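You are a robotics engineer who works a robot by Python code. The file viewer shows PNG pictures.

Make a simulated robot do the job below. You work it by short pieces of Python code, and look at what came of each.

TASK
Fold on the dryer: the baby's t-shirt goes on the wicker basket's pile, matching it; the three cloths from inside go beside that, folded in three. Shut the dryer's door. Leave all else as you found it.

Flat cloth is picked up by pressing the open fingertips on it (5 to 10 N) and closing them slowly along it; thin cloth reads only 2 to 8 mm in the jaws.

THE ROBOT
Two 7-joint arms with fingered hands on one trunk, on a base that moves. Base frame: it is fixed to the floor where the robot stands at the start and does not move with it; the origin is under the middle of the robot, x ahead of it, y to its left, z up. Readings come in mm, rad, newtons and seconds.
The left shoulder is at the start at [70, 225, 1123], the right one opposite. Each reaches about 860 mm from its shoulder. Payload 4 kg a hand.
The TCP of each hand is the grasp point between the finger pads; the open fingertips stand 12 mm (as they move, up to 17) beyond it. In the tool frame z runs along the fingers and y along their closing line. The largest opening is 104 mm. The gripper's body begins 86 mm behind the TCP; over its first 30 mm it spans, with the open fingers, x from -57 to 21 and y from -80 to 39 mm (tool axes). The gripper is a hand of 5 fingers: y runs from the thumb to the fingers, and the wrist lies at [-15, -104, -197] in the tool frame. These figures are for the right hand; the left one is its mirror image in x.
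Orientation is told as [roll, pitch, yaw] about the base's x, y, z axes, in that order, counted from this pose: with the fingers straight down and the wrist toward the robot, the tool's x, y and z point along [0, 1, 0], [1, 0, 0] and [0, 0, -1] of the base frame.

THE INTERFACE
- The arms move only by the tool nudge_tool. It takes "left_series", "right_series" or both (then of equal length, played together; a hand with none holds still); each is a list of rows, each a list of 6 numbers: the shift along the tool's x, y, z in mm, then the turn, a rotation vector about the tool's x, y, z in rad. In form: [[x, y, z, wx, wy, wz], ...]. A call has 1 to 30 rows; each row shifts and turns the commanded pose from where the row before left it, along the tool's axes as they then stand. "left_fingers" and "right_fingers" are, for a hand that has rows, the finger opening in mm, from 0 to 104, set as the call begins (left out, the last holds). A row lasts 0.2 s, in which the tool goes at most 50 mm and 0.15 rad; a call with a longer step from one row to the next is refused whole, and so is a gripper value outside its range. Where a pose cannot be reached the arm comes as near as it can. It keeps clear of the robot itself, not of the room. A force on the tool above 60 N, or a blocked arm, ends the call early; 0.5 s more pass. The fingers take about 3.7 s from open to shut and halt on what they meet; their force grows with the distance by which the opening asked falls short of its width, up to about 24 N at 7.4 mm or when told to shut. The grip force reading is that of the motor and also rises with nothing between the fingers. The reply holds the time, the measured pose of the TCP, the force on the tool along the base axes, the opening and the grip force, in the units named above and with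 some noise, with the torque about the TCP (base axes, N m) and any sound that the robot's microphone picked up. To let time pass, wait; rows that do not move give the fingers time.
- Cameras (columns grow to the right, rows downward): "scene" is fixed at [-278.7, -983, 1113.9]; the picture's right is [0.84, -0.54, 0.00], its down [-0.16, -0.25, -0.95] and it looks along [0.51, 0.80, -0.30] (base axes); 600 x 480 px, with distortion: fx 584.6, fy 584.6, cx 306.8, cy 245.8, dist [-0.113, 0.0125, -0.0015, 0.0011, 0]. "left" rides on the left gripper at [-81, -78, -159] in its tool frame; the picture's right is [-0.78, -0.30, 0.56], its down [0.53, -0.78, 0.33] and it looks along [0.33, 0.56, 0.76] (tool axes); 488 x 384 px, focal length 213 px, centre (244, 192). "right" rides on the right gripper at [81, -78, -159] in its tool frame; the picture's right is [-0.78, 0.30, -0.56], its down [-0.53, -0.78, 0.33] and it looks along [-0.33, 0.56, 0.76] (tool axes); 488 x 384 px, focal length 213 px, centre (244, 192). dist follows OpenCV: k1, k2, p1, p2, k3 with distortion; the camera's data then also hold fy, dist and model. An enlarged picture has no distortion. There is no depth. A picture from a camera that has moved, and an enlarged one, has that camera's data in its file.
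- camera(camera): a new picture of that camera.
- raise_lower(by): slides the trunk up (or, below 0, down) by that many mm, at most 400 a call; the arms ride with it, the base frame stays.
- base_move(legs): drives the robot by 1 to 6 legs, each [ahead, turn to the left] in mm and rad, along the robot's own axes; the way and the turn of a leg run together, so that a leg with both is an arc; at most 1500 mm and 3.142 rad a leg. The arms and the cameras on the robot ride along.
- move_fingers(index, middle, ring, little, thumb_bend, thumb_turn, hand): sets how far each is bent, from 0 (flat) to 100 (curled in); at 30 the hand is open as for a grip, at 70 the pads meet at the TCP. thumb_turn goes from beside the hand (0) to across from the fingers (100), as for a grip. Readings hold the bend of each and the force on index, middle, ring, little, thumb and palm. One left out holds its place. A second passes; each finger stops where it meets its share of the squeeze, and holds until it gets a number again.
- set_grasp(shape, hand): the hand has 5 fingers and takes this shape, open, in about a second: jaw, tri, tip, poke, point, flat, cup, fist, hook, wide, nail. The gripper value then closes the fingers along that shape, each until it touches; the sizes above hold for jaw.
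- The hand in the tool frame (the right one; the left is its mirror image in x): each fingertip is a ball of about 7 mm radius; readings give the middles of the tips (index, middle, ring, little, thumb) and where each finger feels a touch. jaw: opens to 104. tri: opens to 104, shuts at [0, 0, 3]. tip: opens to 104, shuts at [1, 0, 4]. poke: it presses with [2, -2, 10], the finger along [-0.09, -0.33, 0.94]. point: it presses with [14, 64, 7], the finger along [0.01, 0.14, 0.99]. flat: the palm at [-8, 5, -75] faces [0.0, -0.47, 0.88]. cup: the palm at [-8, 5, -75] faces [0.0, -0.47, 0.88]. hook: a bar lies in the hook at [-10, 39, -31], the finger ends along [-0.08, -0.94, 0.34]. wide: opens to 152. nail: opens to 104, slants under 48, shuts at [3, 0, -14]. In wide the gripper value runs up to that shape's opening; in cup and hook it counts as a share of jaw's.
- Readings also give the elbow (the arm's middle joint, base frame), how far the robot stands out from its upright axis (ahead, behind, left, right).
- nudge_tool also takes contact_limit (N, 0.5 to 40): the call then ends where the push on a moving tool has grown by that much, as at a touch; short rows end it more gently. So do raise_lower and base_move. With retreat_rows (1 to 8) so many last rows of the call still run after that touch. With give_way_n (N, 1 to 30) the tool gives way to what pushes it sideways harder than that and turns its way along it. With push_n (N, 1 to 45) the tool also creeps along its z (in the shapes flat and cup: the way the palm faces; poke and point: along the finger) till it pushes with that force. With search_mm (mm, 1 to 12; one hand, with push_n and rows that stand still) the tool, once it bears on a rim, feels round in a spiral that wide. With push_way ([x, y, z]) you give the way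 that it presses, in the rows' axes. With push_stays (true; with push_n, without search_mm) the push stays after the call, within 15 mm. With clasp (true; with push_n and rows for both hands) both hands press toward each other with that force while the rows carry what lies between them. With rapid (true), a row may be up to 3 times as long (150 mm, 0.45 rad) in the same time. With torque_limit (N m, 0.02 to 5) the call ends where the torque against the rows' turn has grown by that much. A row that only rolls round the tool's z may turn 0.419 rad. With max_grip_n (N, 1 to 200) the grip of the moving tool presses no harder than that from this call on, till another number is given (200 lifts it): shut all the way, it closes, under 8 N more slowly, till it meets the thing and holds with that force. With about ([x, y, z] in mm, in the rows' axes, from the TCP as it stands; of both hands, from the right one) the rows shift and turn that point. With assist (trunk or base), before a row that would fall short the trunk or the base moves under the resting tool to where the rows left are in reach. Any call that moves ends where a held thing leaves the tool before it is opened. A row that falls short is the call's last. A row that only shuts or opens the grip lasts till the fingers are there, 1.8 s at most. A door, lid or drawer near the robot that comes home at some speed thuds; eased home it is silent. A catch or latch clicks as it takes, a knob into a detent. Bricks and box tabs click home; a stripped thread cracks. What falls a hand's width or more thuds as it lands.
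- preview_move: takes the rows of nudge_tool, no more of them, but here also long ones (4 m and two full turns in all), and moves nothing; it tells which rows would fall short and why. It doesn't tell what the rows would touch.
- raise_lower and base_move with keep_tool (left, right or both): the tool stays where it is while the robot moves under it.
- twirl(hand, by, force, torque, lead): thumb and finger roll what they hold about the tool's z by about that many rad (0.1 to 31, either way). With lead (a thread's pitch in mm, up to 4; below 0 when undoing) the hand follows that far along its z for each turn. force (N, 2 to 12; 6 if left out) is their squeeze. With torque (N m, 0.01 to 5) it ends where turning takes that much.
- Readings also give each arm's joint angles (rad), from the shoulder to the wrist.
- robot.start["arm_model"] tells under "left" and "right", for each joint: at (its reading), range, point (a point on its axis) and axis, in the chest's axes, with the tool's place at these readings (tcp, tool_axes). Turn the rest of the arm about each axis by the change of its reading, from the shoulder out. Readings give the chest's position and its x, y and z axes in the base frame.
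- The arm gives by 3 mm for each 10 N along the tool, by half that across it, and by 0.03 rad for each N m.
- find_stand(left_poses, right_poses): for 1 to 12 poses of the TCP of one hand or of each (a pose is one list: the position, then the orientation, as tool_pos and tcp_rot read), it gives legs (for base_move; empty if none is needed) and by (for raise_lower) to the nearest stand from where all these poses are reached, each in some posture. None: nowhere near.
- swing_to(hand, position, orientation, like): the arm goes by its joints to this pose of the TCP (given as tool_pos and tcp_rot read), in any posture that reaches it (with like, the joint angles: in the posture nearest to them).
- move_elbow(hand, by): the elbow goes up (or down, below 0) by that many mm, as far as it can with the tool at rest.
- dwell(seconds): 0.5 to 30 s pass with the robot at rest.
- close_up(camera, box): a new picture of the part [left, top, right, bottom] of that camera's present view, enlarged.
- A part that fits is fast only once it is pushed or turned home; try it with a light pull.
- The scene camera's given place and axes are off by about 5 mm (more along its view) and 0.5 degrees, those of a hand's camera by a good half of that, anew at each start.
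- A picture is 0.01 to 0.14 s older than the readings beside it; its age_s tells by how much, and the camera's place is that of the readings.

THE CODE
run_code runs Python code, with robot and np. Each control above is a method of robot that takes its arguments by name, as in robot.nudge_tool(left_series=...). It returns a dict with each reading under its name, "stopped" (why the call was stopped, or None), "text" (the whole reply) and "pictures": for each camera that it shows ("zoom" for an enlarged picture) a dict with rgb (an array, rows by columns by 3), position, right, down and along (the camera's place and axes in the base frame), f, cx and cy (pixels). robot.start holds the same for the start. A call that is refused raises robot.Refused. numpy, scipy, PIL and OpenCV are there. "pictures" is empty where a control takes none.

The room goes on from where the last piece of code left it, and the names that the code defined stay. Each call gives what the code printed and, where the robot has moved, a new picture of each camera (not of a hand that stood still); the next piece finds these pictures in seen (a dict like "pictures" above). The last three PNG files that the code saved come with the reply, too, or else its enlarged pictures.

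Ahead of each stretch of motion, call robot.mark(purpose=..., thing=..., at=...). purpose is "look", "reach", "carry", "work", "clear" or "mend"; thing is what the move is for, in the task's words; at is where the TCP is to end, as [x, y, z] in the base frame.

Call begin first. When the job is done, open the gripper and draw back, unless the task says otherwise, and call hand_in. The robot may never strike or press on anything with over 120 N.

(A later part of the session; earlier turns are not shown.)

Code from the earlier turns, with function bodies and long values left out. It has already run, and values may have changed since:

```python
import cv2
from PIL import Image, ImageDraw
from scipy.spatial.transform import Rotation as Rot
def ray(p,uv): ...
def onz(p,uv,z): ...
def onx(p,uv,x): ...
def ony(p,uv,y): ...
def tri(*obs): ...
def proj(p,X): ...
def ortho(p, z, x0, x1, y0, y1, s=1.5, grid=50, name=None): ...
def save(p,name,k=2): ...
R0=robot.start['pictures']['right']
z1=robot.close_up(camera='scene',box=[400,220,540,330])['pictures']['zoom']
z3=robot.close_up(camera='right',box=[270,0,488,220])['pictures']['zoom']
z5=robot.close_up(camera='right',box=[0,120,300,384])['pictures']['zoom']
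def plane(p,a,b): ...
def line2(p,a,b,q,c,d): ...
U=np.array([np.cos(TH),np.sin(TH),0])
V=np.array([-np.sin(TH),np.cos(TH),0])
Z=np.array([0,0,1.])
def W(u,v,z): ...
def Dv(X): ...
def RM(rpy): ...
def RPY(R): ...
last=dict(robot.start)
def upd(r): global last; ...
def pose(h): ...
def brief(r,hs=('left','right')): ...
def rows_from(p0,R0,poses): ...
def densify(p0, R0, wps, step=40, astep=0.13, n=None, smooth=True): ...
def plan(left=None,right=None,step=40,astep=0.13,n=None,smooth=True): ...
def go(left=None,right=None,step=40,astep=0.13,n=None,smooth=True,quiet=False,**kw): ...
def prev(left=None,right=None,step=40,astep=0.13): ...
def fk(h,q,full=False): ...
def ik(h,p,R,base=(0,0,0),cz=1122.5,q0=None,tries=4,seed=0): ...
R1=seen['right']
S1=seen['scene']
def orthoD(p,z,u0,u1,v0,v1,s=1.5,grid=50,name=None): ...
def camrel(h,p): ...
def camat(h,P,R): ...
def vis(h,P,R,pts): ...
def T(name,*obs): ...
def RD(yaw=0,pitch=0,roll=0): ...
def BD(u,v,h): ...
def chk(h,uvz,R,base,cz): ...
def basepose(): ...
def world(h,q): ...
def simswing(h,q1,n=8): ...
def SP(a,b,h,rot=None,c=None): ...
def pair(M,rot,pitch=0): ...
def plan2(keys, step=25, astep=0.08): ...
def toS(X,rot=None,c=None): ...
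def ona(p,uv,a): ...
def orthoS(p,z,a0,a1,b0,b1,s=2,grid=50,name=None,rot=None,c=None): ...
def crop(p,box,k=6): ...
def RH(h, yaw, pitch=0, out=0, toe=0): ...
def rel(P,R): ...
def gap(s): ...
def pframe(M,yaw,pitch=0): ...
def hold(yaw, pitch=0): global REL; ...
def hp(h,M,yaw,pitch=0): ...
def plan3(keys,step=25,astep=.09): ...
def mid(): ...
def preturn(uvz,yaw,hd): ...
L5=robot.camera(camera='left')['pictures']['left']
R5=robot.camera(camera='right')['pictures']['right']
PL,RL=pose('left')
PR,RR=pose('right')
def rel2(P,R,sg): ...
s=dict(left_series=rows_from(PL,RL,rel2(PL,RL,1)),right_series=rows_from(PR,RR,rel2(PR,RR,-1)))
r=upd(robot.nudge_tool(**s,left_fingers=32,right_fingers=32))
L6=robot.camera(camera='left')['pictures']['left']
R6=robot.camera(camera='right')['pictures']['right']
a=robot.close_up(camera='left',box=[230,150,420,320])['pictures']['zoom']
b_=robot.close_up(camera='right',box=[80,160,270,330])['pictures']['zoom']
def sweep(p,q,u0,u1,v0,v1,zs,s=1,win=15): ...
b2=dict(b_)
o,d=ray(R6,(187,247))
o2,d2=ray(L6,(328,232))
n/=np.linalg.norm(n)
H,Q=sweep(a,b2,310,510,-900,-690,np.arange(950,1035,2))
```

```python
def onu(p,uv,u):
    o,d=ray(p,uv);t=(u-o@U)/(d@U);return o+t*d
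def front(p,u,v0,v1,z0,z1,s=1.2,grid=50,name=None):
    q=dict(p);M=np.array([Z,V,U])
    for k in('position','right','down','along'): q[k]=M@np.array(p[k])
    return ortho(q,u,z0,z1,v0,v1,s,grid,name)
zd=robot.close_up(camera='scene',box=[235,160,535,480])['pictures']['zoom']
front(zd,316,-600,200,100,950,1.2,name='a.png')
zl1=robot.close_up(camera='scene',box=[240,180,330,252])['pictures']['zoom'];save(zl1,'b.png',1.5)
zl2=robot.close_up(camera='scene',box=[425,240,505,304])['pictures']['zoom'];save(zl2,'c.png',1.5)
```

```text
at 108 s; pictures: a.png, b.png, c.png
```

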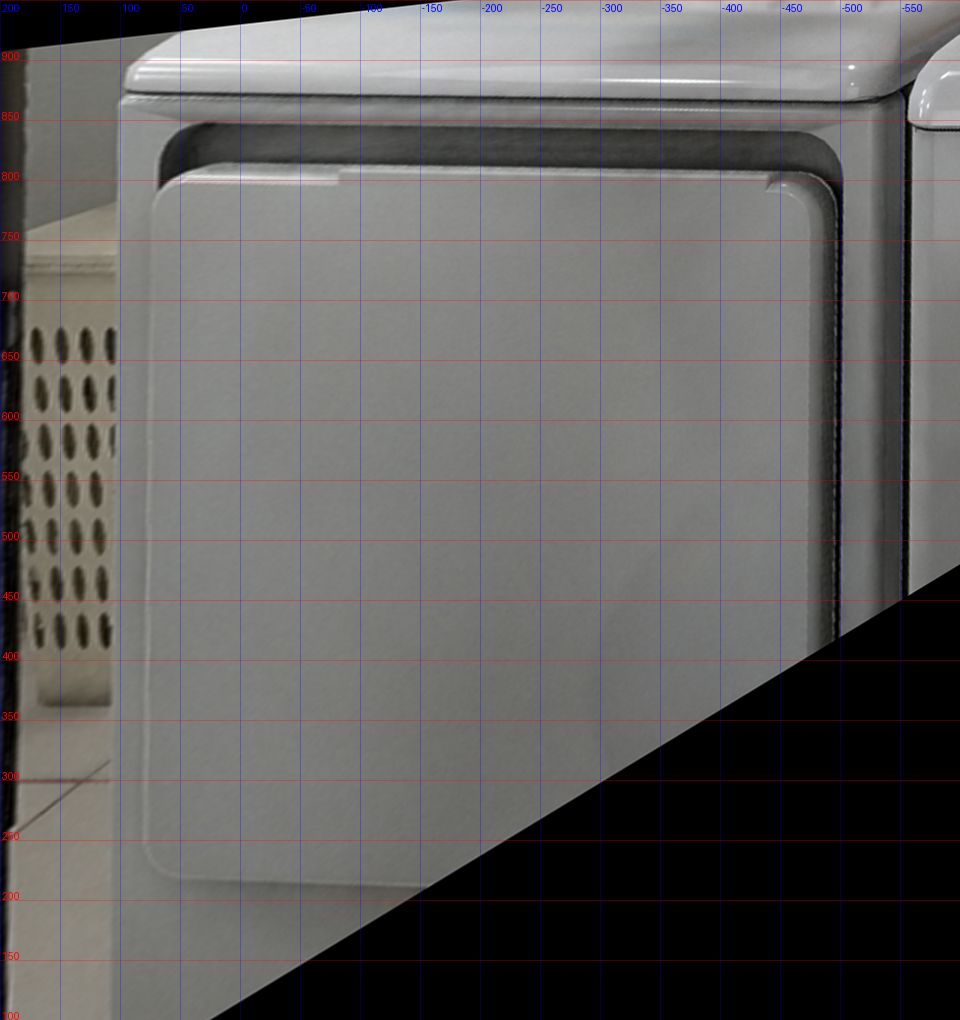

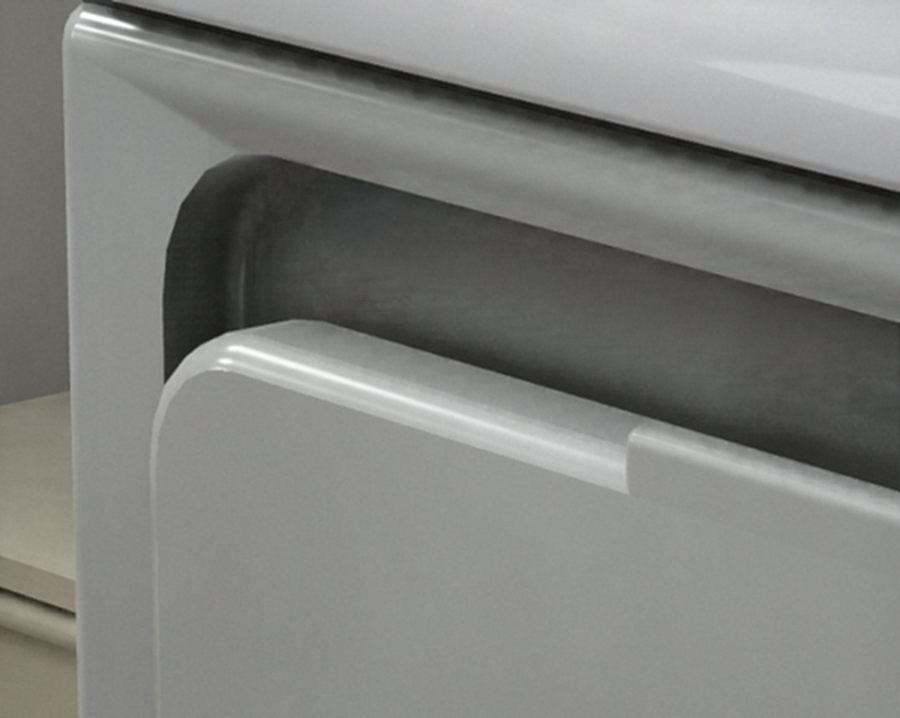

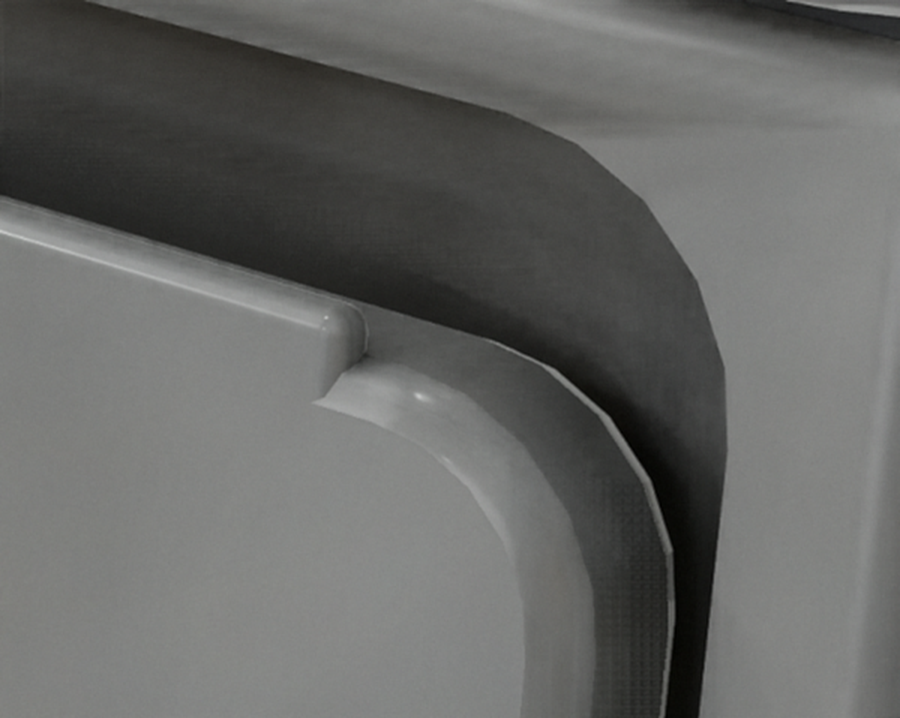

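```python
for z in (120,150,180,210,240):
    print(z,[ (np.hypot(*onz(S1,uv,z)[:2]).round()) for uv in [(150,429),(190,427),(240,437),(270,457),(283,478)]],[np.hypot(*onz(R0,uv,z)[:2]).round() for uv in [(0,207),(50,228),(85,268),(97,320),(86,378)]])
for uv in [(28,198),(50,212),(109,200)]:
    for y in (-80,0,80): print(uv,y,ony(S1,uv,y).round(),end=' | ')
    print()
for uv in [(100,74),(218,72)]:
    for y in (-155,0,155): print(uv,y,ony(S1,uv,y).round(),end=' | ')
    print()
crop(R1,(0,195,160,285),8).save('a.png')
```

```text
120 [np.float64(467.0), np.float64(455.0), np.float64(421.0), np.float64(375.0), np.float64(331.0)] [np.float64(300.0), np.float64(286.0), np.float64(270.0), np.float64(271.0), np.float64(284.0)]
150 [np.float64(422.0), np.float64(411.0), np.float64(383.0), np.float64(344.0), np.float64(308.0)] [np.float64(293.0), np.float64(283.0), np.float64(269.0), np.float64(270.0), np.float64(280.0)]
180 [np.float64(377.0), np.float64(367.0), np.float64(345.0), np.float64(315.0), np.float64(287.0)] [np.float64(287.0), np.float64(280.0), np.float64(269.0), np.float64(269.0), np.float64(277.0)]
210 [np.float64(332.0), np.float64(323.0), np.float64(308.0), np.float64(288.0), np.float64(270.0)] [np.float64(281.0), np.float64(277.0), np.float64(268.0), np.float64(268.0), np.float64(273.0)]
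240 [np.float64(287.0), np.float64(280.0), np.float64(273.0), np.float64(264.0), np.float64(257.0)] [np.float64(275.0), np.float64(274.0), np.float64(268.0), np.float64(268.0), np.float64(270.0)]
(28, 198) -80 [-184.  -80.  934.] | (28, 198) 0 [-176.    0.  918.] | (28, 198) 80 [-167.   80.  902.] | 
(50, 212) -80 [-156.  -80.  909.] | (50, 212) 0 [-145.    0.  891.] | (50, 212) 80 [-134.   80.  873.] | 
(109, 200) -80 [-66. -80. 916.] | (109, 200) 0 [-47.   0. 899.] | (109, 200) 80 [-28.  80. 881.] | 
(100, 74) -155 [ -81. -155. 1107.] | (100, 74) 0 [ -44.    0. 1105.] | (100, 74) 155 [  -7.  155. 1104.] | 
(218, 72) -155 [  94. -155. 1106.] | (218, 72) 0 [ 163.    0. 1104.] | (218, 72) 155 [ 233.  155. 1103.] |
at 108 s; pictures: a.png
```

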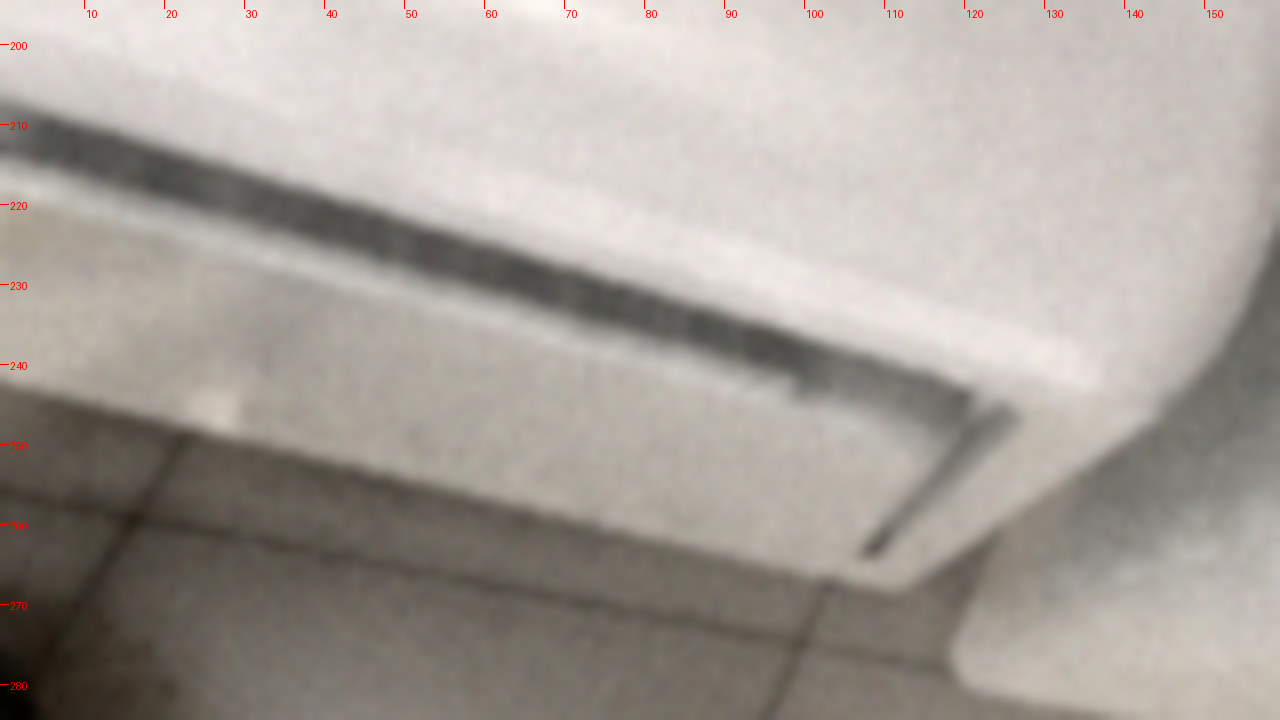

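```python
pts=np.array([W(u,v,0) for u,v in[(-650,-490),(-550,-700),(-350,-780),(-550,-300)]])
b=tuple(last['robot x, y, heading']);cz=last['chest position'][2];res=[]
P0,R0_=pose('right');q0=np.array(last['right_joint angles'])
for u in (100,170,240):
 for v in (-700,-780,-860):
  for z in (1060,1120):
   for yaw in (-.3,-.7,-1.1,-1.5):
    for pitch in (0,.25,.5):
     for out in (0,.3):
      R=RH('right',yaw,pitch,out);P=W(u,v,z);o,uv=vis('right',P,R,pts)
      if o.min()>3: res.append((np.linalg.norm(P-P0)/200+Rot.from_matrix(R0_.T@R).magnitude(),o.min(),u,v,z,yaw,pitch,out))
res.sort();print(len(res))
for a in res[:12]:
    q,e,m,el=ik('right',W(*a[2:5]),RH('right',*a[5:]),b,cz,q0=q0,tries=1);print(np.round(a,2),q.round(2),round(e,1),round(m,2),Dv(el).round())
```

```text
52
[   1.4     8.59  240.   -860.   1120.     -0.3     0.5     0.3 ] [ 1.63  1.04 -1.49  1.72  1.78 -1.45  0.53] 0.0 0.56 [ -93. -928. 1293.]
[   1.46   13.    240.   -860.   1120.     -0.3     0.5     0.  ] [ 1.78  0.95 -1.65  1.8   1.64 -1.5   0.53] 0.0 0.5 [ -67. -926. 1322.]
[   1.47   11.98  240.   -860.   1060.     -0.3     0.5     0.3 ] [ 1.45  1.04 -1.44  1.74  1.68 -1.37  0.51] 0.0 0.64 [ -95. -928. 1261.]
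[   1.53    4.    240.   -860.   1060.     -0.3     0.5     0.  ] [ 1.6   0.96 -1.6   1.82  1.51 -1.43  0.54] 0.0 0.57 [ -68. -928. 1286.]
[   1.58   34.    240.   -780.   1120.     -0.3     0.5     0.  ] [ 1.82  0.88 -1.68  1.99  1.65 -1.48  0.79] 0.0 0.52 [ -45. -922. 1335.]
[   1.64   26.    240.   -780.   1060.     -0.3     0.5     0.  ] [ 1.64  0.89 -1.65  2.01  1.5  -1.43  0.81] 0.0 0.5 [ -43. -926. 1296.]
[   1.68   28.37  240.   -860.   1120.     -0.7     0.5     0.  ] [ 1.81  0.97 -1.68  1.83  1.6  -1.53  0.93] 0.0 0.48 [ -73. -925. 1326.]
[   1.74    6.    240.   -860.   1060.     -0.7     0.5     0.3 ] [ 1.41  1.11 -1.4   1.85  1.56 -1.33  0.96] 0.0 0.66 [-120. -926. 1259.]
[   1.75    6.4   170.   -860.   1120.     -0.3     0.5     0.3 ] [ 1.59  1.25 -1.44  1.9   1.8  -1.48  0.5 ] 0.0 0.53 [-162. -919. 1286.]
[   1.76   25.77  240.   -860.   1060.     -0.7     0.5     0.  ] [ 1.62  0.98 -1.63  1.85  1.48 -1.46  0.95] 0.0 0.55 [ -73. -928. 1290.]
[   1.79    4.39  240.   -780.   1120.     -0.7     0.5     0.3 ] [ 1.65  1.07 -1.5   2.06  1.64 -1.39  1.24] 0.0 0.45 [-103. -928. 1296.]
[   1.8    6.   170.  -860.  1060.    -0.3    0.5    0.3] [ 1.37  1.25 -1.36  1.92  1.69 -1.38  0.48] 0.0 0.6 [-165. -918. 1260.]
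at 108 s; pictures: none, as the robot has not moved
```

```python
wl=[(W(410,-530,1130),RH('left',-.62,-.3))];wr=[(W(240,-805,1135),RH('right',-.4,.5))]
s=plan(left=wl,right=wr);r=robot.preview_move(**s);print(r['text'][:100],gap(s));assert 'every row is in reach' in r['text']
robot.mark(purpose='clear',thing="the baby's t-shirt",at=list(wr[0][0]))
r=go(left=wl,right=wr);print(r['left_joint angles'],r['right_joint angles'])
R7=robot.camera(camera='right')['pictures']['right'];save(R7,'a.png',2);orthoD(R7,0,-1100,400,-1300,200,.6,100,'b.png');
```

```text
left hand would fall short: row 7 (row 7: joint 4 at its end (1 is at the shoulder); short by 20.0 m [ 80.  88.  98. 109. 122. 136. 151.]
Traceback (most recent call last):
  File "code58", line 3, in <module>
    s=plan(left=wl,right=wr);r=robot.preview_move(**s);print(r['text'][:100],gap(s));assert 'every row is in reach' in r['text']
                                                                                            ^^^^^^^^^^^^^^^^^^^^^^^^^^^^^^^^^^^^
AssertionError
at 108 s; pictures: scene
```

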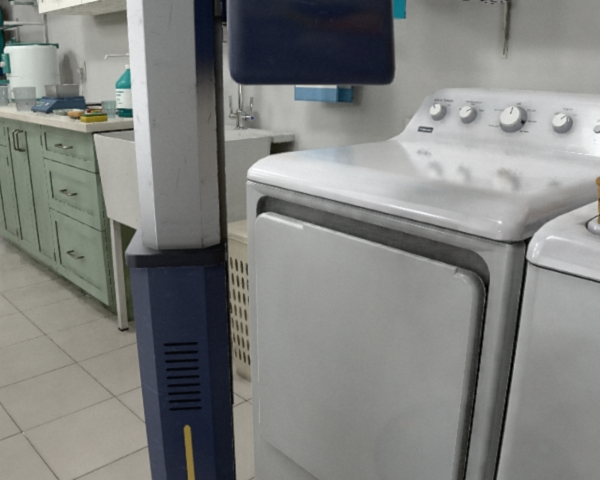

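```python
wl=[(W(510,-560,1100),RH('left',-.62,-.3))]
s=plan(left=wl,right=wr);r=robot.preview_move(**s);print(r['text'][:100],gap(s));assert 'every row is in reach' in r['text']
robot.mark(purpose='clear',thing="the baby's t-shirt",at=list(wr[0][0]))
r=go(left=wl,right=wr);print(r['left_joint angles'],r['right_joint angles'])
R7=robot.camera(camera='right')['pictures']['right'];save(R7,'a.png',2);orthoD(R7,0,-1100,400,-1300,200,.6,100,'b.png');
```

```text
every row is in reach
left fingertips at the last pose, as now bent (base frame): [[626.0, -465.0, 1 [ 77.  83.  92. 104. 117. 131. 147.]
t 110.3 stopped None
left [ 605.5 -455.6 1100.8] D [ 510.2 -560.2 1100.8] [ 0.007 -0.304 -0.435] F [-1.0, 1.7, 0.9] open 31.0 grip 0.1 ff [0.0, 0.0, 0.0, 0.0, 0.1, 0.0] elb [531.0, -75.0, 1298.0]
right [ 386.5 -745.9 1133.8] D [ 241.1 -804.8 1133.8] [-0.003  0.496 -0.209] F [-2.7, 1.4, 0.4] open 32.2 grip 0.0 ff [0.0, 0.0, 0.0, 0.1, 0.0, 0.0] elb [130.0, -921.0, 1284.0]
[1.669, 0.874, -1.759, 2.286, 0.583, -1.372, 1.578] [1.571, 0.897, -1.319, 1.953, 1.55, -1.703, 0.815]
at 110 s; pictures: scene, right, left, a.png, b.png
```

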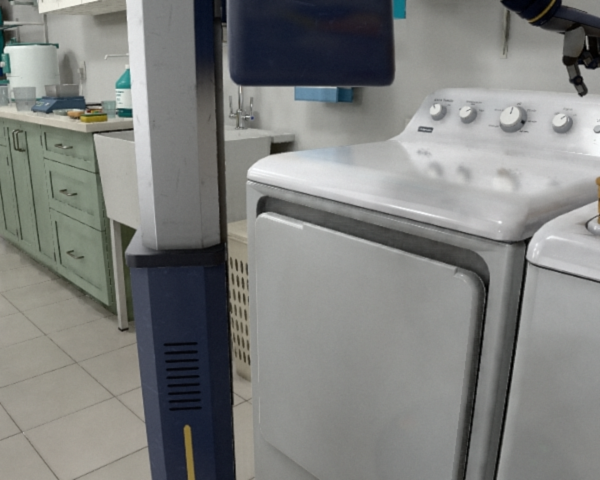

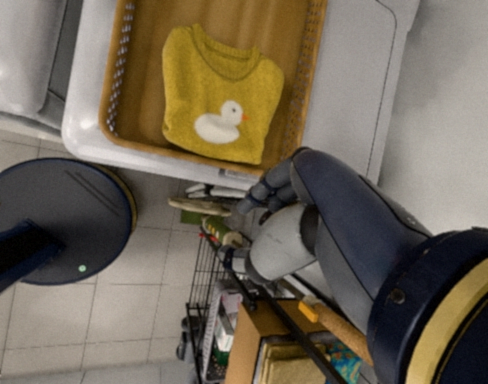

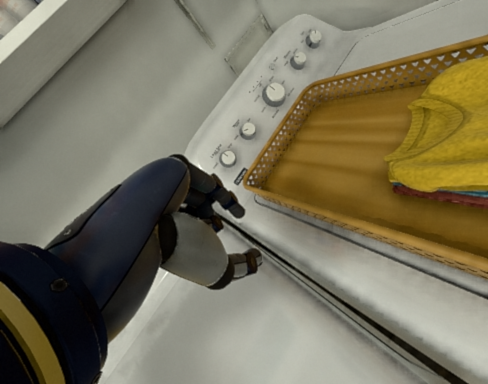

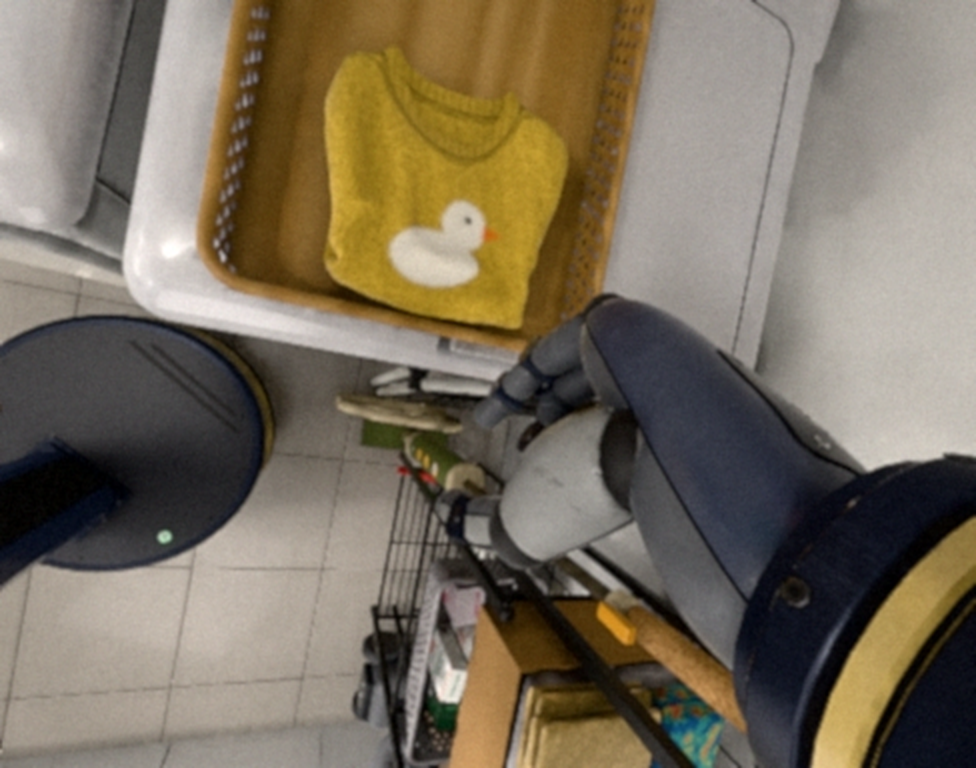

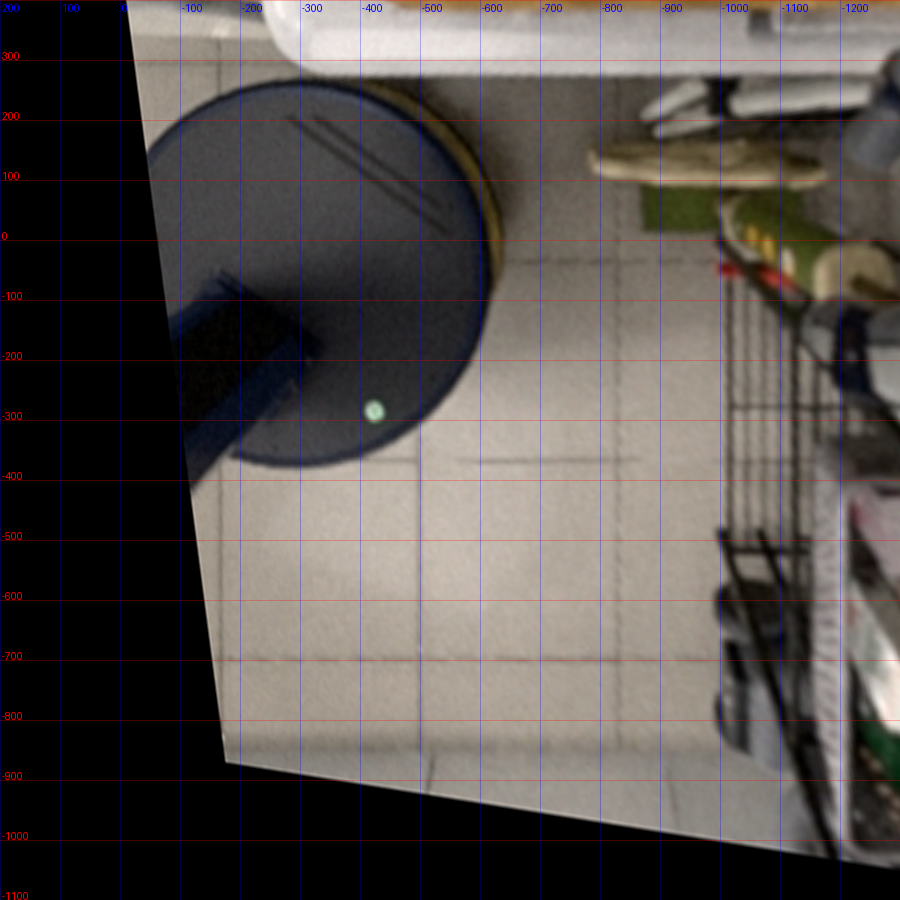

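```python
bp=basepose();tgt=np.array([-355,-490.]);d=bp[:2]-tgt;hd=np.arctan2(d[1],d[0])
robot.mark(purpose='reach',thing="the dryer's door",at=list(W(320,-370,815)))
r=upd(robot.base_move(legs=[[0,float(hd-bp[2])],[-float(np.linalg.norm(d)),0]]));print(basepose())
r=upd(robot.set_grasp(shape='hook',hand='left'));brief(r);print(r['left_fingertips'],r['left_bend'])
```

```text
[-344.751 -484.859    0.306]
t 117.2 stopped None
left [ 137.5 -161.1 1100.5] D [ 105.2 -183.9 1100.5] [ 0.005 -0.3    0.494] F [0.1, 1.0, 1.8] open 40.0 grip 0.0 ff [0.1, 0.0, 0.0, 0.0, 0.0, 0.1] elb [-212.0, 8.1, 1298.0]
right [ 238.6 -510.1 1134. ] D [ 139.6 -545.6 1134. ] [-0.005  0.496  0.721] F [-1.7, -1.9, 0.2] open 32.2 grip 0.1 ff [0.1, 0.0, 0.1, 0.0, 0.0, 0.1] elb [226.0, -820.0, 1284.0]
[[-7.4, 35.7, -15.3], [10.1, 40.4, -8.1], [28.8, 34.6, -13.3], [46.6, 24.5, -29.3], [-49.3, 48.7, -42.0]] [56.0, 48.0, 54.0, 64.0, 74.0, 15.0]
at 117 s; pictures: scene, right, left
```

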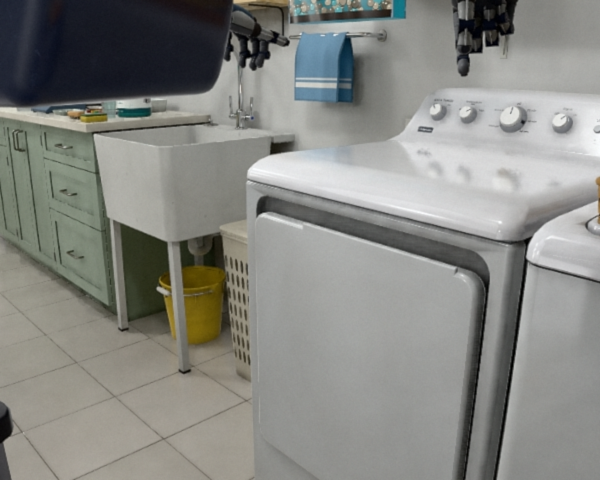

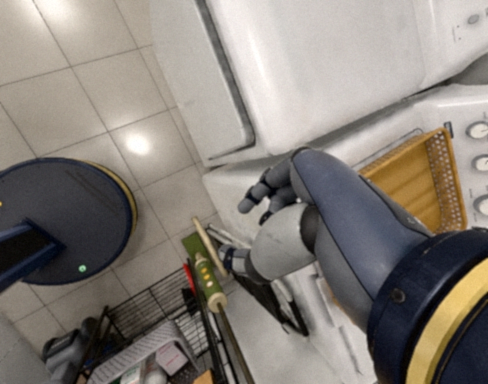

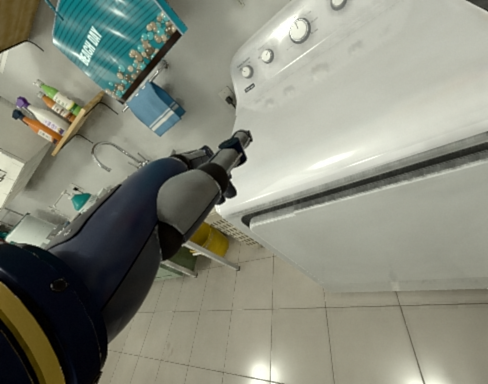

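```python
R8=seen['right'];L8=seen['left'];S8=seen['scene']
zt=robot.close_up(camera='right',box=[195,80,285,170])['pictures']['zoom'];save(zt,'a.png',2)
zu=robot.close_up(camera='left',box=[220,140,400,240])['pictures']['zoom'];save(zu,'b.png',2)
zh=robot.close_up(camera='scene',box=[205,0,305,80])['pictures']['zoom'];save(zh,'c.png',1.5)
```

```text
at 117 s; pictures: a.png, b.png, c.png
```

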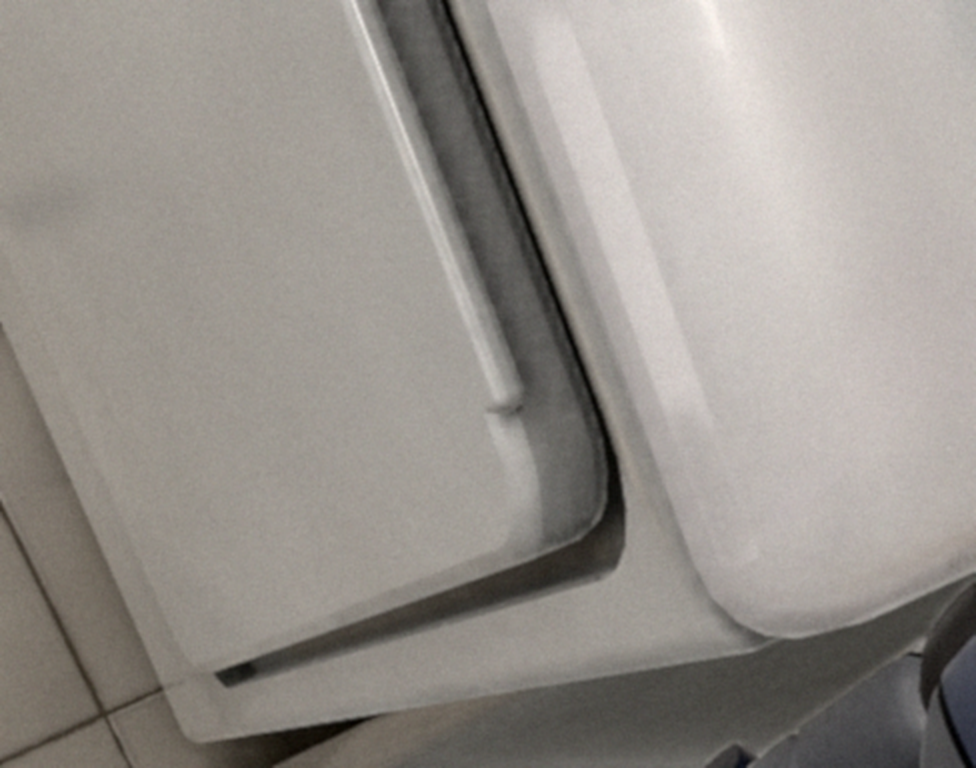

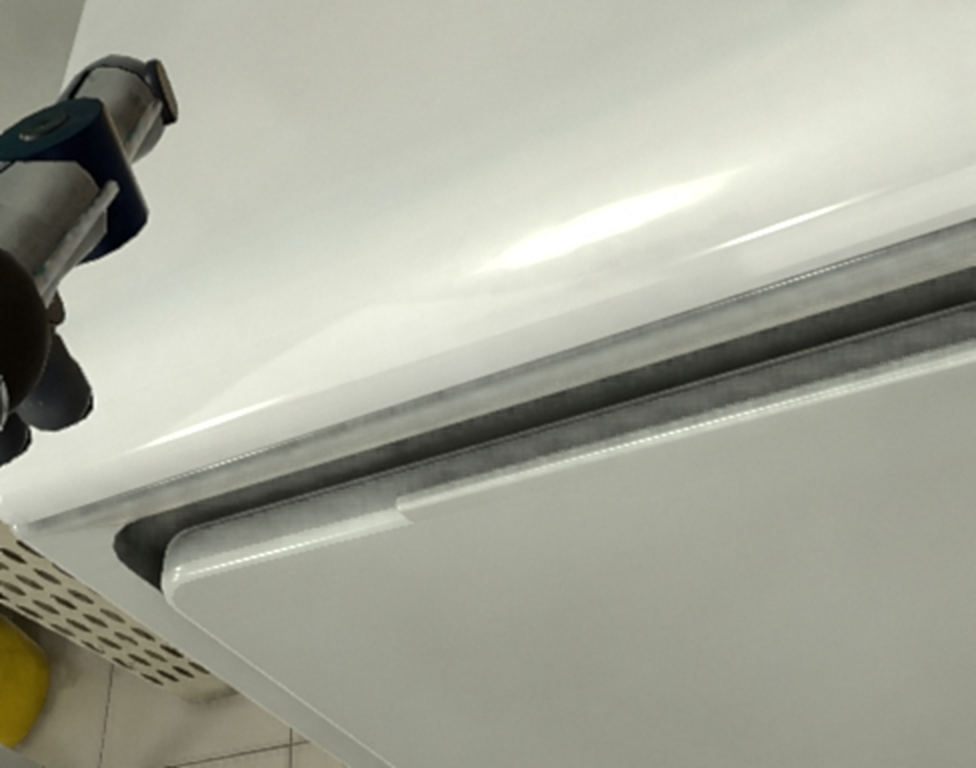

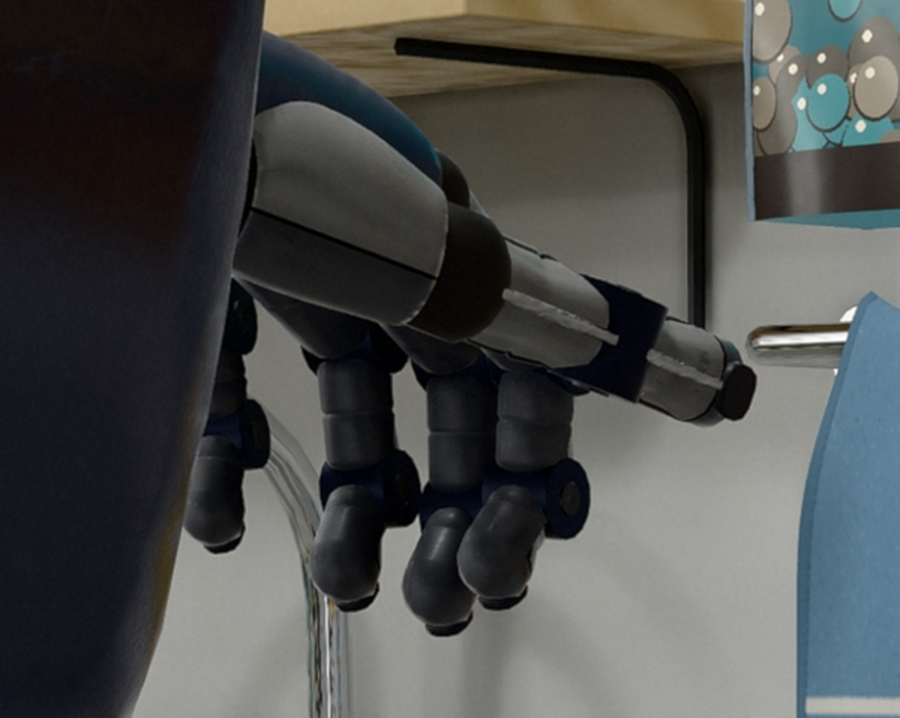

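```python
def prof(name,*obs):
    A=np.zeros((2,2));b=np.zeros(2);L=[]
    for p,uv in obs:
        o,d=ray(p,uv);o=Dv(o)[[0,2]];d=Dv(d)[[0,2]];d/=np.linalg.norm(d);M=np.eye(2)-np.outer(d,d);A+=M;b+=M@o;L.append((o,M))
    X=np.linalg.solve(A,b);print(name,X.round(1),[round(float(np.linalg.norm(M@(X-o))),1) for o,M in L])
h2=lambda x,y:(x/2,y/2);h15=lambda x,y:(x/1.5,y/1.5)
T('lip end base',(zt,h2(487,407)),(zl2,h15(314,402)),(z3,(389,301)))
T('lip end top',(zt,h2(506,398)),(zl2,h15(330,316)),(z3,(405,293)))
T('lip left base',(zu,h2(412,521)),(zl1,h15(630,494)))
T('lip left top',(zu,h2(399,501)),(zl1,h15(636,430)))
prof('lip top',(zt,h2(455,270)),(zl2,h15(200,272)),(z3,(300,176)))
prof('door back top',(zt,h2(548,270)),(zl2,h15(430,323)))
prof('door back top L',(zu,h2(300,498)),(zl1,h15(480,370)))
prof('recess top',(zt,h2(556,270)),(zl2,h15(330,72)),(z3,(392,125)))
prof('recess top L',(zu,h2(300,474)),(zl1,h15(480,211)))
prof('seam',(zt,h2(590,270)),(z1,(300,58)),(z3,(473,25)))
prof('seam L',(zu,h2(300,445)),(zl1,h15(480,92)))
T('door bottom right',(zt,h2(205,672)),(z5,(298,198)))
orthoD(zt,800,280,380,-520,-340,6,10,'a.png');
```

```text
lip end base D [ 312.8 -444.7  800.5] [4.4, 8.7, 5.7]
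lip end top D [ 315.1 -444.6  810.6] [4.5, 6.7, 3.4]
lip left base D [330.  -73.  791.7] [3.3, 3.3]
lip left top D [332.9 -72.9 805. ] [4.1, 4.1]
lip top [319.6 809.7] [0.8, 5.7, 5.1]
door back top [356.4 791. ] [0.0, 0.0]
door back top L [366.2 793.5] [0.0, 0.0]
recess top [332.1 841.2] [1.9, 6.2, 5.0]
recess top L [345.8 836.4] [0.0, 0.0]
seam [326.6 870.5] [1.9, 4.6, 3.5]
seam L [338.8 864.5] [0.0, 0.0]
door bottom right D [ 323.1 -493.6  157. ] [15.8, 15.8]
at 117 s; pictures: a.png
```

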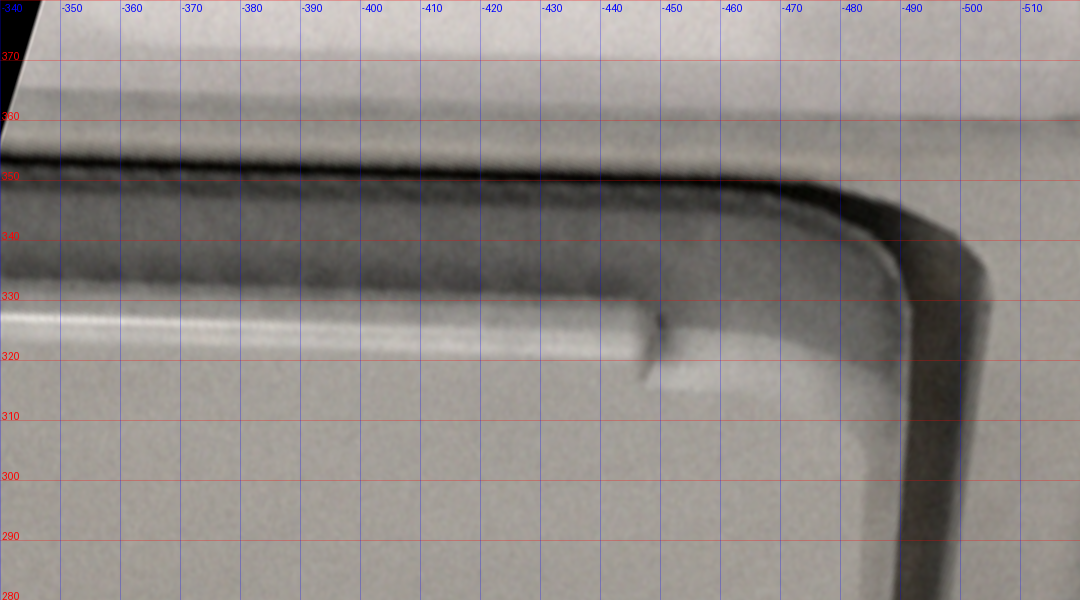

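```python
def onv(p,uv,v):
    o,d=ray(p,uv);t=(v-o@V)/(d@V);return o+t*d
e=Dv(onu(zl1,h15(164,300),346));print('recess left edge',e,'back corner',Dv(onv(zl1,h15(240,280),e[1])))
DY=-0.03;TAU=0.15
HG=np.array([345.,85.])
def doorpose(h,ang,fwd,height,v=-375,tau=TAU,tip=(10,35,-14.3),dyaw=0):
    # place the fingertip 'tip' (tool frame) at 'fwd' behind the door's face, at this height, with the door open by ang
    p=np.array([320+.03*(v+400)+fwd,v])-HG;c,s=np.cos(-ang),np.sin(-ang);p=np.array([[c,-s],[s,c]])@p+HG
    R=RH(h,DY-ang+dyaw,-(np.pi/2-tau));return W(p[0],p[1],height)-R@np.array(tip),R
b=tuple(last['robot x, y, heading'])
for cz in (900,980,1050):
  print(cz)
  for ang in (0,.2,.4):
    P,R=doorpose('left',ang,15,807);chk('left',Dv(P),R,b,cz)
  for ang,yaw in((.4,-.1),(1.0,0),(1.6,0.2)):
    p=HG+480*np.array([-np.sin(ang),-np.cos(ang)]);chk('left',(*p,770),RH('left',yaw,0),b,cz)
```

```text
recess left edge [346.    104.963 797.394] back corner [368.388 104.963 798.374]
900
left [ 344. -385.  770.] err 0.0 margin 0.50 q [ 0.91  0.1  -1.25  1.3  -1.35 -0.86  2.02] elbow [ -98. -157.  702.]
left [ 251. -376.  770.] err 0.0 margin 0.44 q [ 0.35  0.04 -0.63  1.72  1.15  0.17 -0.97] elbow [-225. -209.  595.]
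left [ 161. -348.  770.] err 0.0 margin 0.52 q [ 0.28  0.41 -0.69  2.    1.03  0.18 -0.55] elbow [-286. -105.  609.]
left [ 158. -357.  770.] err 0.0 margin 0.65 q [ 1.76  0.39 -1.58  1.86  1.18 -1.28  1.15] elbow [-85. -55. 960.]
left [ -59. -174.  770.] err 25.1 margin 0.03 q [ 0.85  0.98 -0.37  2.48  1.28 -1.82  0.8 ] elbow [-280.   56.  790.]
left [-135.   99.  770.] err 0.0 margin 0.45 q [-0.48  1.13  1.05  2.06  1.42 -1.56  0.02] elbow [-484.   29.  786.]
980
left [ 344. -385.  770.] err 0.0 margin 0.32 q [ 0.6  -0.08 -0.85  1.08  1.05  0.66 -0.77] elbow [-146. -231.  718.]
left [ 251. -376.  770.] err 0.0 margin 0.67 q [ 0.54  0.27 -1.05  1.53  1.27  0.63 -0.79] elbow [-201. -130.  708.]
left [ 161. -348.  770.] err 0.0 margin 0.71 q [ 0.26  0.44 -0.81  1.8   0.69  0.43 -0.23] elbow [-297.  -99.  690.]
left [ 158. -357.  770.] err 0.0 margin 0.63 q [ 1.54  0.39 -1.57  1.88  0.95 -1.28  1.17] elbow [-80. -52. 970.]
left [ -59. -174.  770.] err 34.4 margin 0.03 q [-0.71  1.99  0.58  2.48  1.07 -0.86  1.13] elbow [-334.   67. 1077.]
left [-135.   99.  770.] err 0.0 margin 0.43 q [-0.48  0.97  0.9   2.08  1.27 -1.44 -0.08] elbow [-496.   -2.  820.]
1050
left [ 344. -385.  770.] err 0.0 margin 0.30 q [ 0.69 -0.1  -1.1   0.78  1.12  0.92 -0.58] elbow [-126. -233.  804.]
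left [ 251. -376.  770.] err 0.0 margin 0.60 q [ 0.48  0.2  -1.05  1.3   0.98  0.74 -0.53] elbow [-209. -155.  764.]
left [ 161. -348.  770.] err 0.0 margin 0.81 q [ 0.24  0.41 -0.86  1.58  0.53  0.62 -0.09] elbow [-298. -112.  753.]
left [ 158. -357.  770.] err 0.0 margin 0.67 q [ 1.3   0.39 -1.52  1.85  0.74 -1.28  1.13] elbow [-90. -57. 968.]
left [ -59. -174.  770.] err 22.6 margin 0.03 q [-0.85  2.21  0.3   2.48  0.44 -0.71  1.71] elbow [-267.   49. 1170.]
left [-135.   99.  770.] err 0.0 margin 0.43 q [-0.    2.13 -0.84  2.05  0.66  0.03  1.19] elbow [-419.   29. 1213.]
at 117 s; pictures: none, as the robot has not moved
```

```python
HG=np.array([348.,95.])
Pp,Rk=doorpose('left',0,-28,820)
robot.mark(purpose='reach',thing="the dryer's door",at=list(Pp))
r=upd(robot.raise_lower(by=-235))
r=upd(robot.move_fingers(hand='left',little=100));print(r['left_fingertips'],r['left_bend'],r['left_shape'])
wl=[(Pp-U*70+Z*15,RH('left',.05,-1.1)),(Pp,Rk)]
s=plan(left=wl,step=35);r=robot.preview_move(**s);print(r['text'][:400])
if 'every row is in reach' in r['text']:
    r=go(left=wl,step=35);print(r['left_joint angles'],r['left_fingertips'])
    zh=robot.close_up(camera='scene',box=[330,200,490,320])['pictures']['zoom']
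    zt2=robot.close_up(camera='right',box=[60,0,260,160])['pictures']['zoom']
```

```text
[[-8.8, 32.7, -15.9], [11.1, 36.8, -10.2], [27.8, 30.4, -15.1], [44.3, 0.8, -42.1], [-49.3, 48.7, -42.0]] [59.0, 52.0, 58.0, 81.0, 74.0, 13.0] fingers
every row is in reach
left fingertips at the last pose, as now bent (base frame): [[358.0, -332.0, 818.0], [362.0, -312.0, 821.0], [352.0, -296.0, 816.0], [320.0, -285.0, 789.0], [341.0, -376.0, 838.0]]
t 124.3 stopped None
left [ 368.1 -322.7  783.5] D [ 301.7 -385.5  783.5] [-0.003 -1.426  0.159] F [-0.6, 1.3, 4.0] open 35.9 grip 0.0 ff [0.0, 0.0, 0.1, 0.0, 0.0, 0.1] elb [-35.0, -180.0, 891.0]
[1.119, 0.03, -2.049, 1.103, -1.026, -1.417, 2.419] [[-8.8, 32.7, -15.9], [11.1, 36.8, -10.2], [27.8, 30.4, -15.1], [37.3, -9.8, -66.8], [-49.3, 48.7, -42.0]]
at 124 s; pictures: scene, right, left, 148_zoom.png, 149_zoom.png
```

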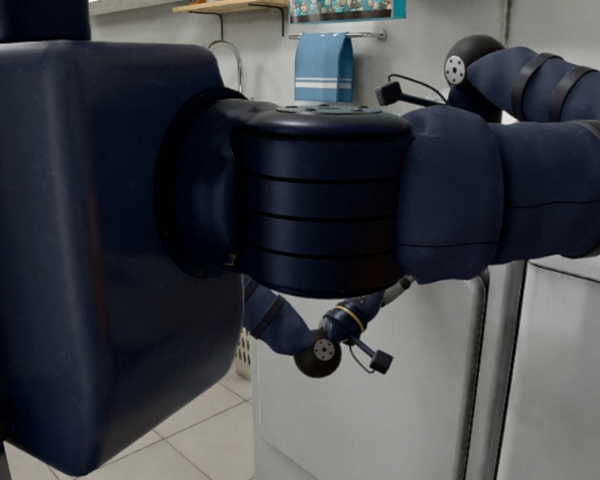

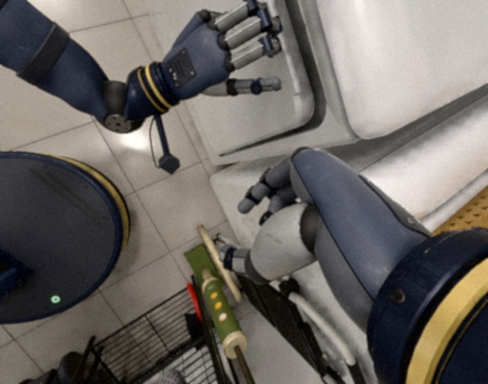

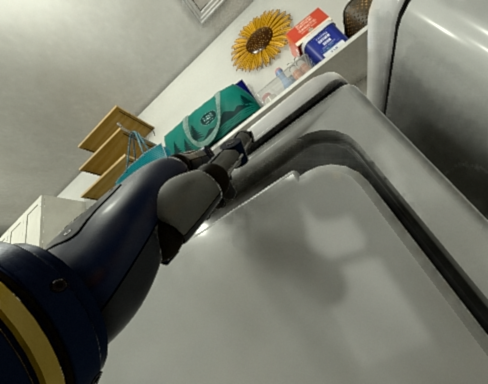

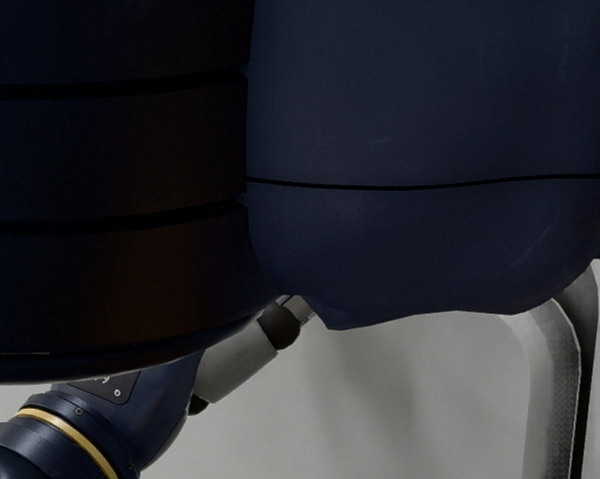

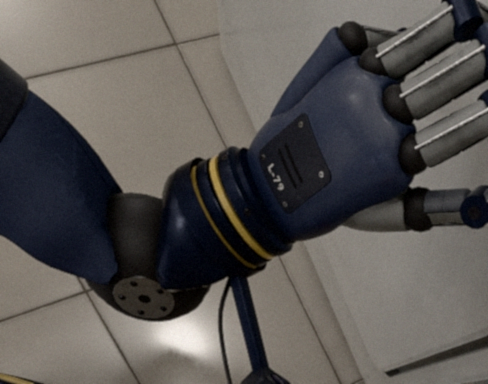

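```python
zl3=robot.close_up(camera='left',box=[200,90,360,216])['pictures']['zoom'];save(zl3,'a.png',2)
zt2=robot.close_up(camera='right',box=[200,0,360,140])['pictures']['zoom'];save(zt2,'b.png',2)
P,R=pose('left');print(Dv(P+np.array(last['left_fingertips'])@R.T).round(1))
```

```text
[[ 290.4 -393.9  818.2]
 [ 297.3 -374.2  821.4]
 [ 292.  -357.4  815.7]
 [ 235.4 -346.1  783.4]
 [ 265.6 -433.7  837.8]]
at 124 s; pictures: a.png, b.png
```

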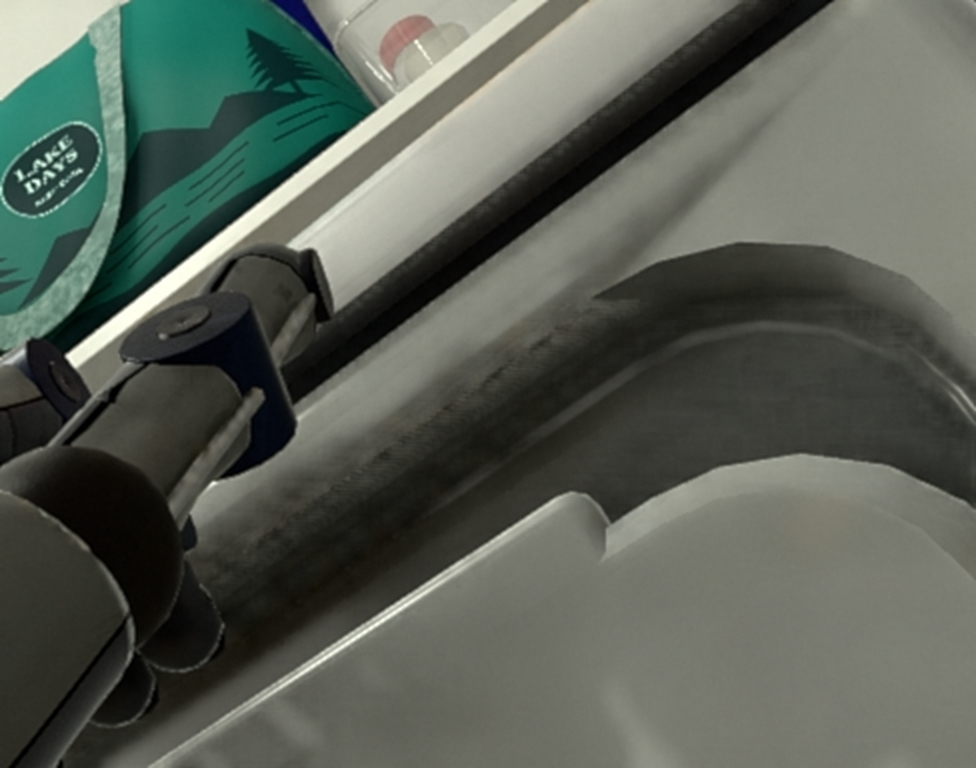

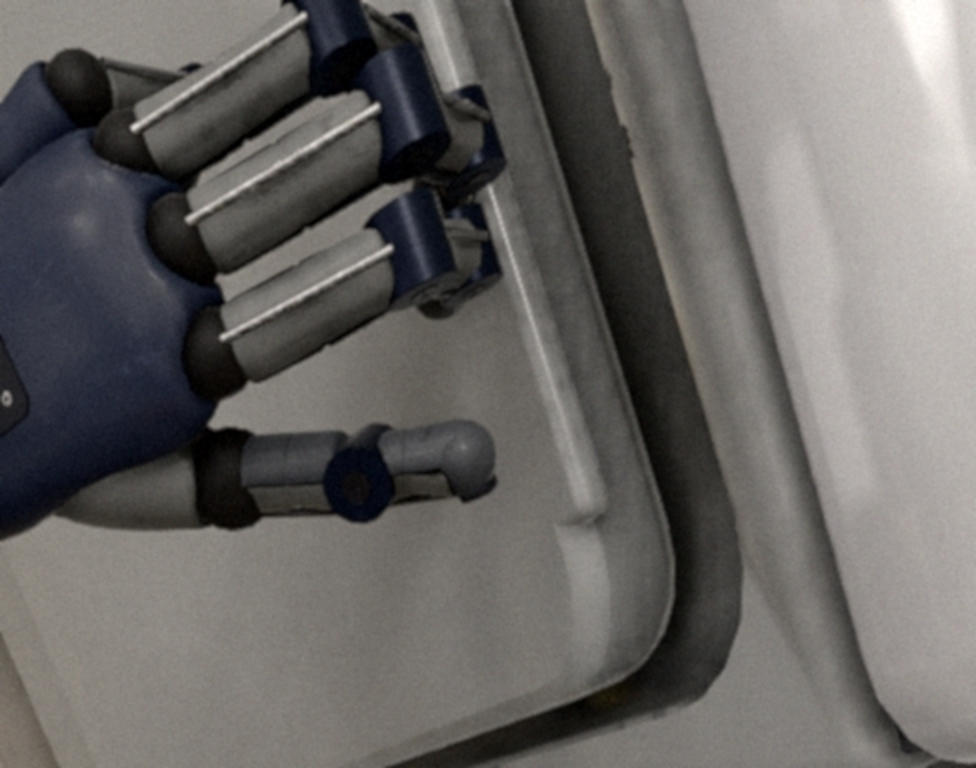

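```python
T('lip base',(zl3,h2(600,562)),(zt2,h2(554,524)))
T('lip top',(zl3,h2(570,497)),(zt2,h2(586,508)))
T('thumb ball',(zl3,h2(285,280)),(zt2,h2(467,447)))
prof('lip top',(zl3,h2(400,600)),(zt2,h2(545,360)))
prof('recess top',(zl3,h2(600,292)),(zt2,h2(722,460)))
prof('seam',(zl3,h2(600,172)),(zt2,h2(790,460)))
print('door back edge',Dv(onz(zt2,h2(620,360),803)),'lip back',Dv(onz(zt2,h2(562,360),810)),'lip front',Dv(onz(zt2,h2(536,360),807)))
print('lip far',Dv(onz(zt2,h2(425,20),810)),Dv(onz(zt2,h2(578,480),810)))
```

```text
lip base D [ 313.1 -445.8  801.8] [0.4, 0.4]
lip top D [ 314.5 -446.6  814. ] [0.1, 0.1]
thumb ball D [ 267.8 -430.9  842.7] [2.4, 2.4]
lip top [315.9 815.7] [0.0, 0.0]
recess top [326.8 848.4] [0.0, 0.0]
seam [325.8 867.4] [0.0, 0.0]
door back edge [ 348.907 -414.261  803.   ] lip back [ 325.452 -411.01   810.   ] lip front [ 320.39  -408.218  807.   ]
lip far [ 319.45  -330.553  810.   ] [ 318.23 -439.26  810.  ]
at 124 s; pictures: none, as the robot has not moved
```

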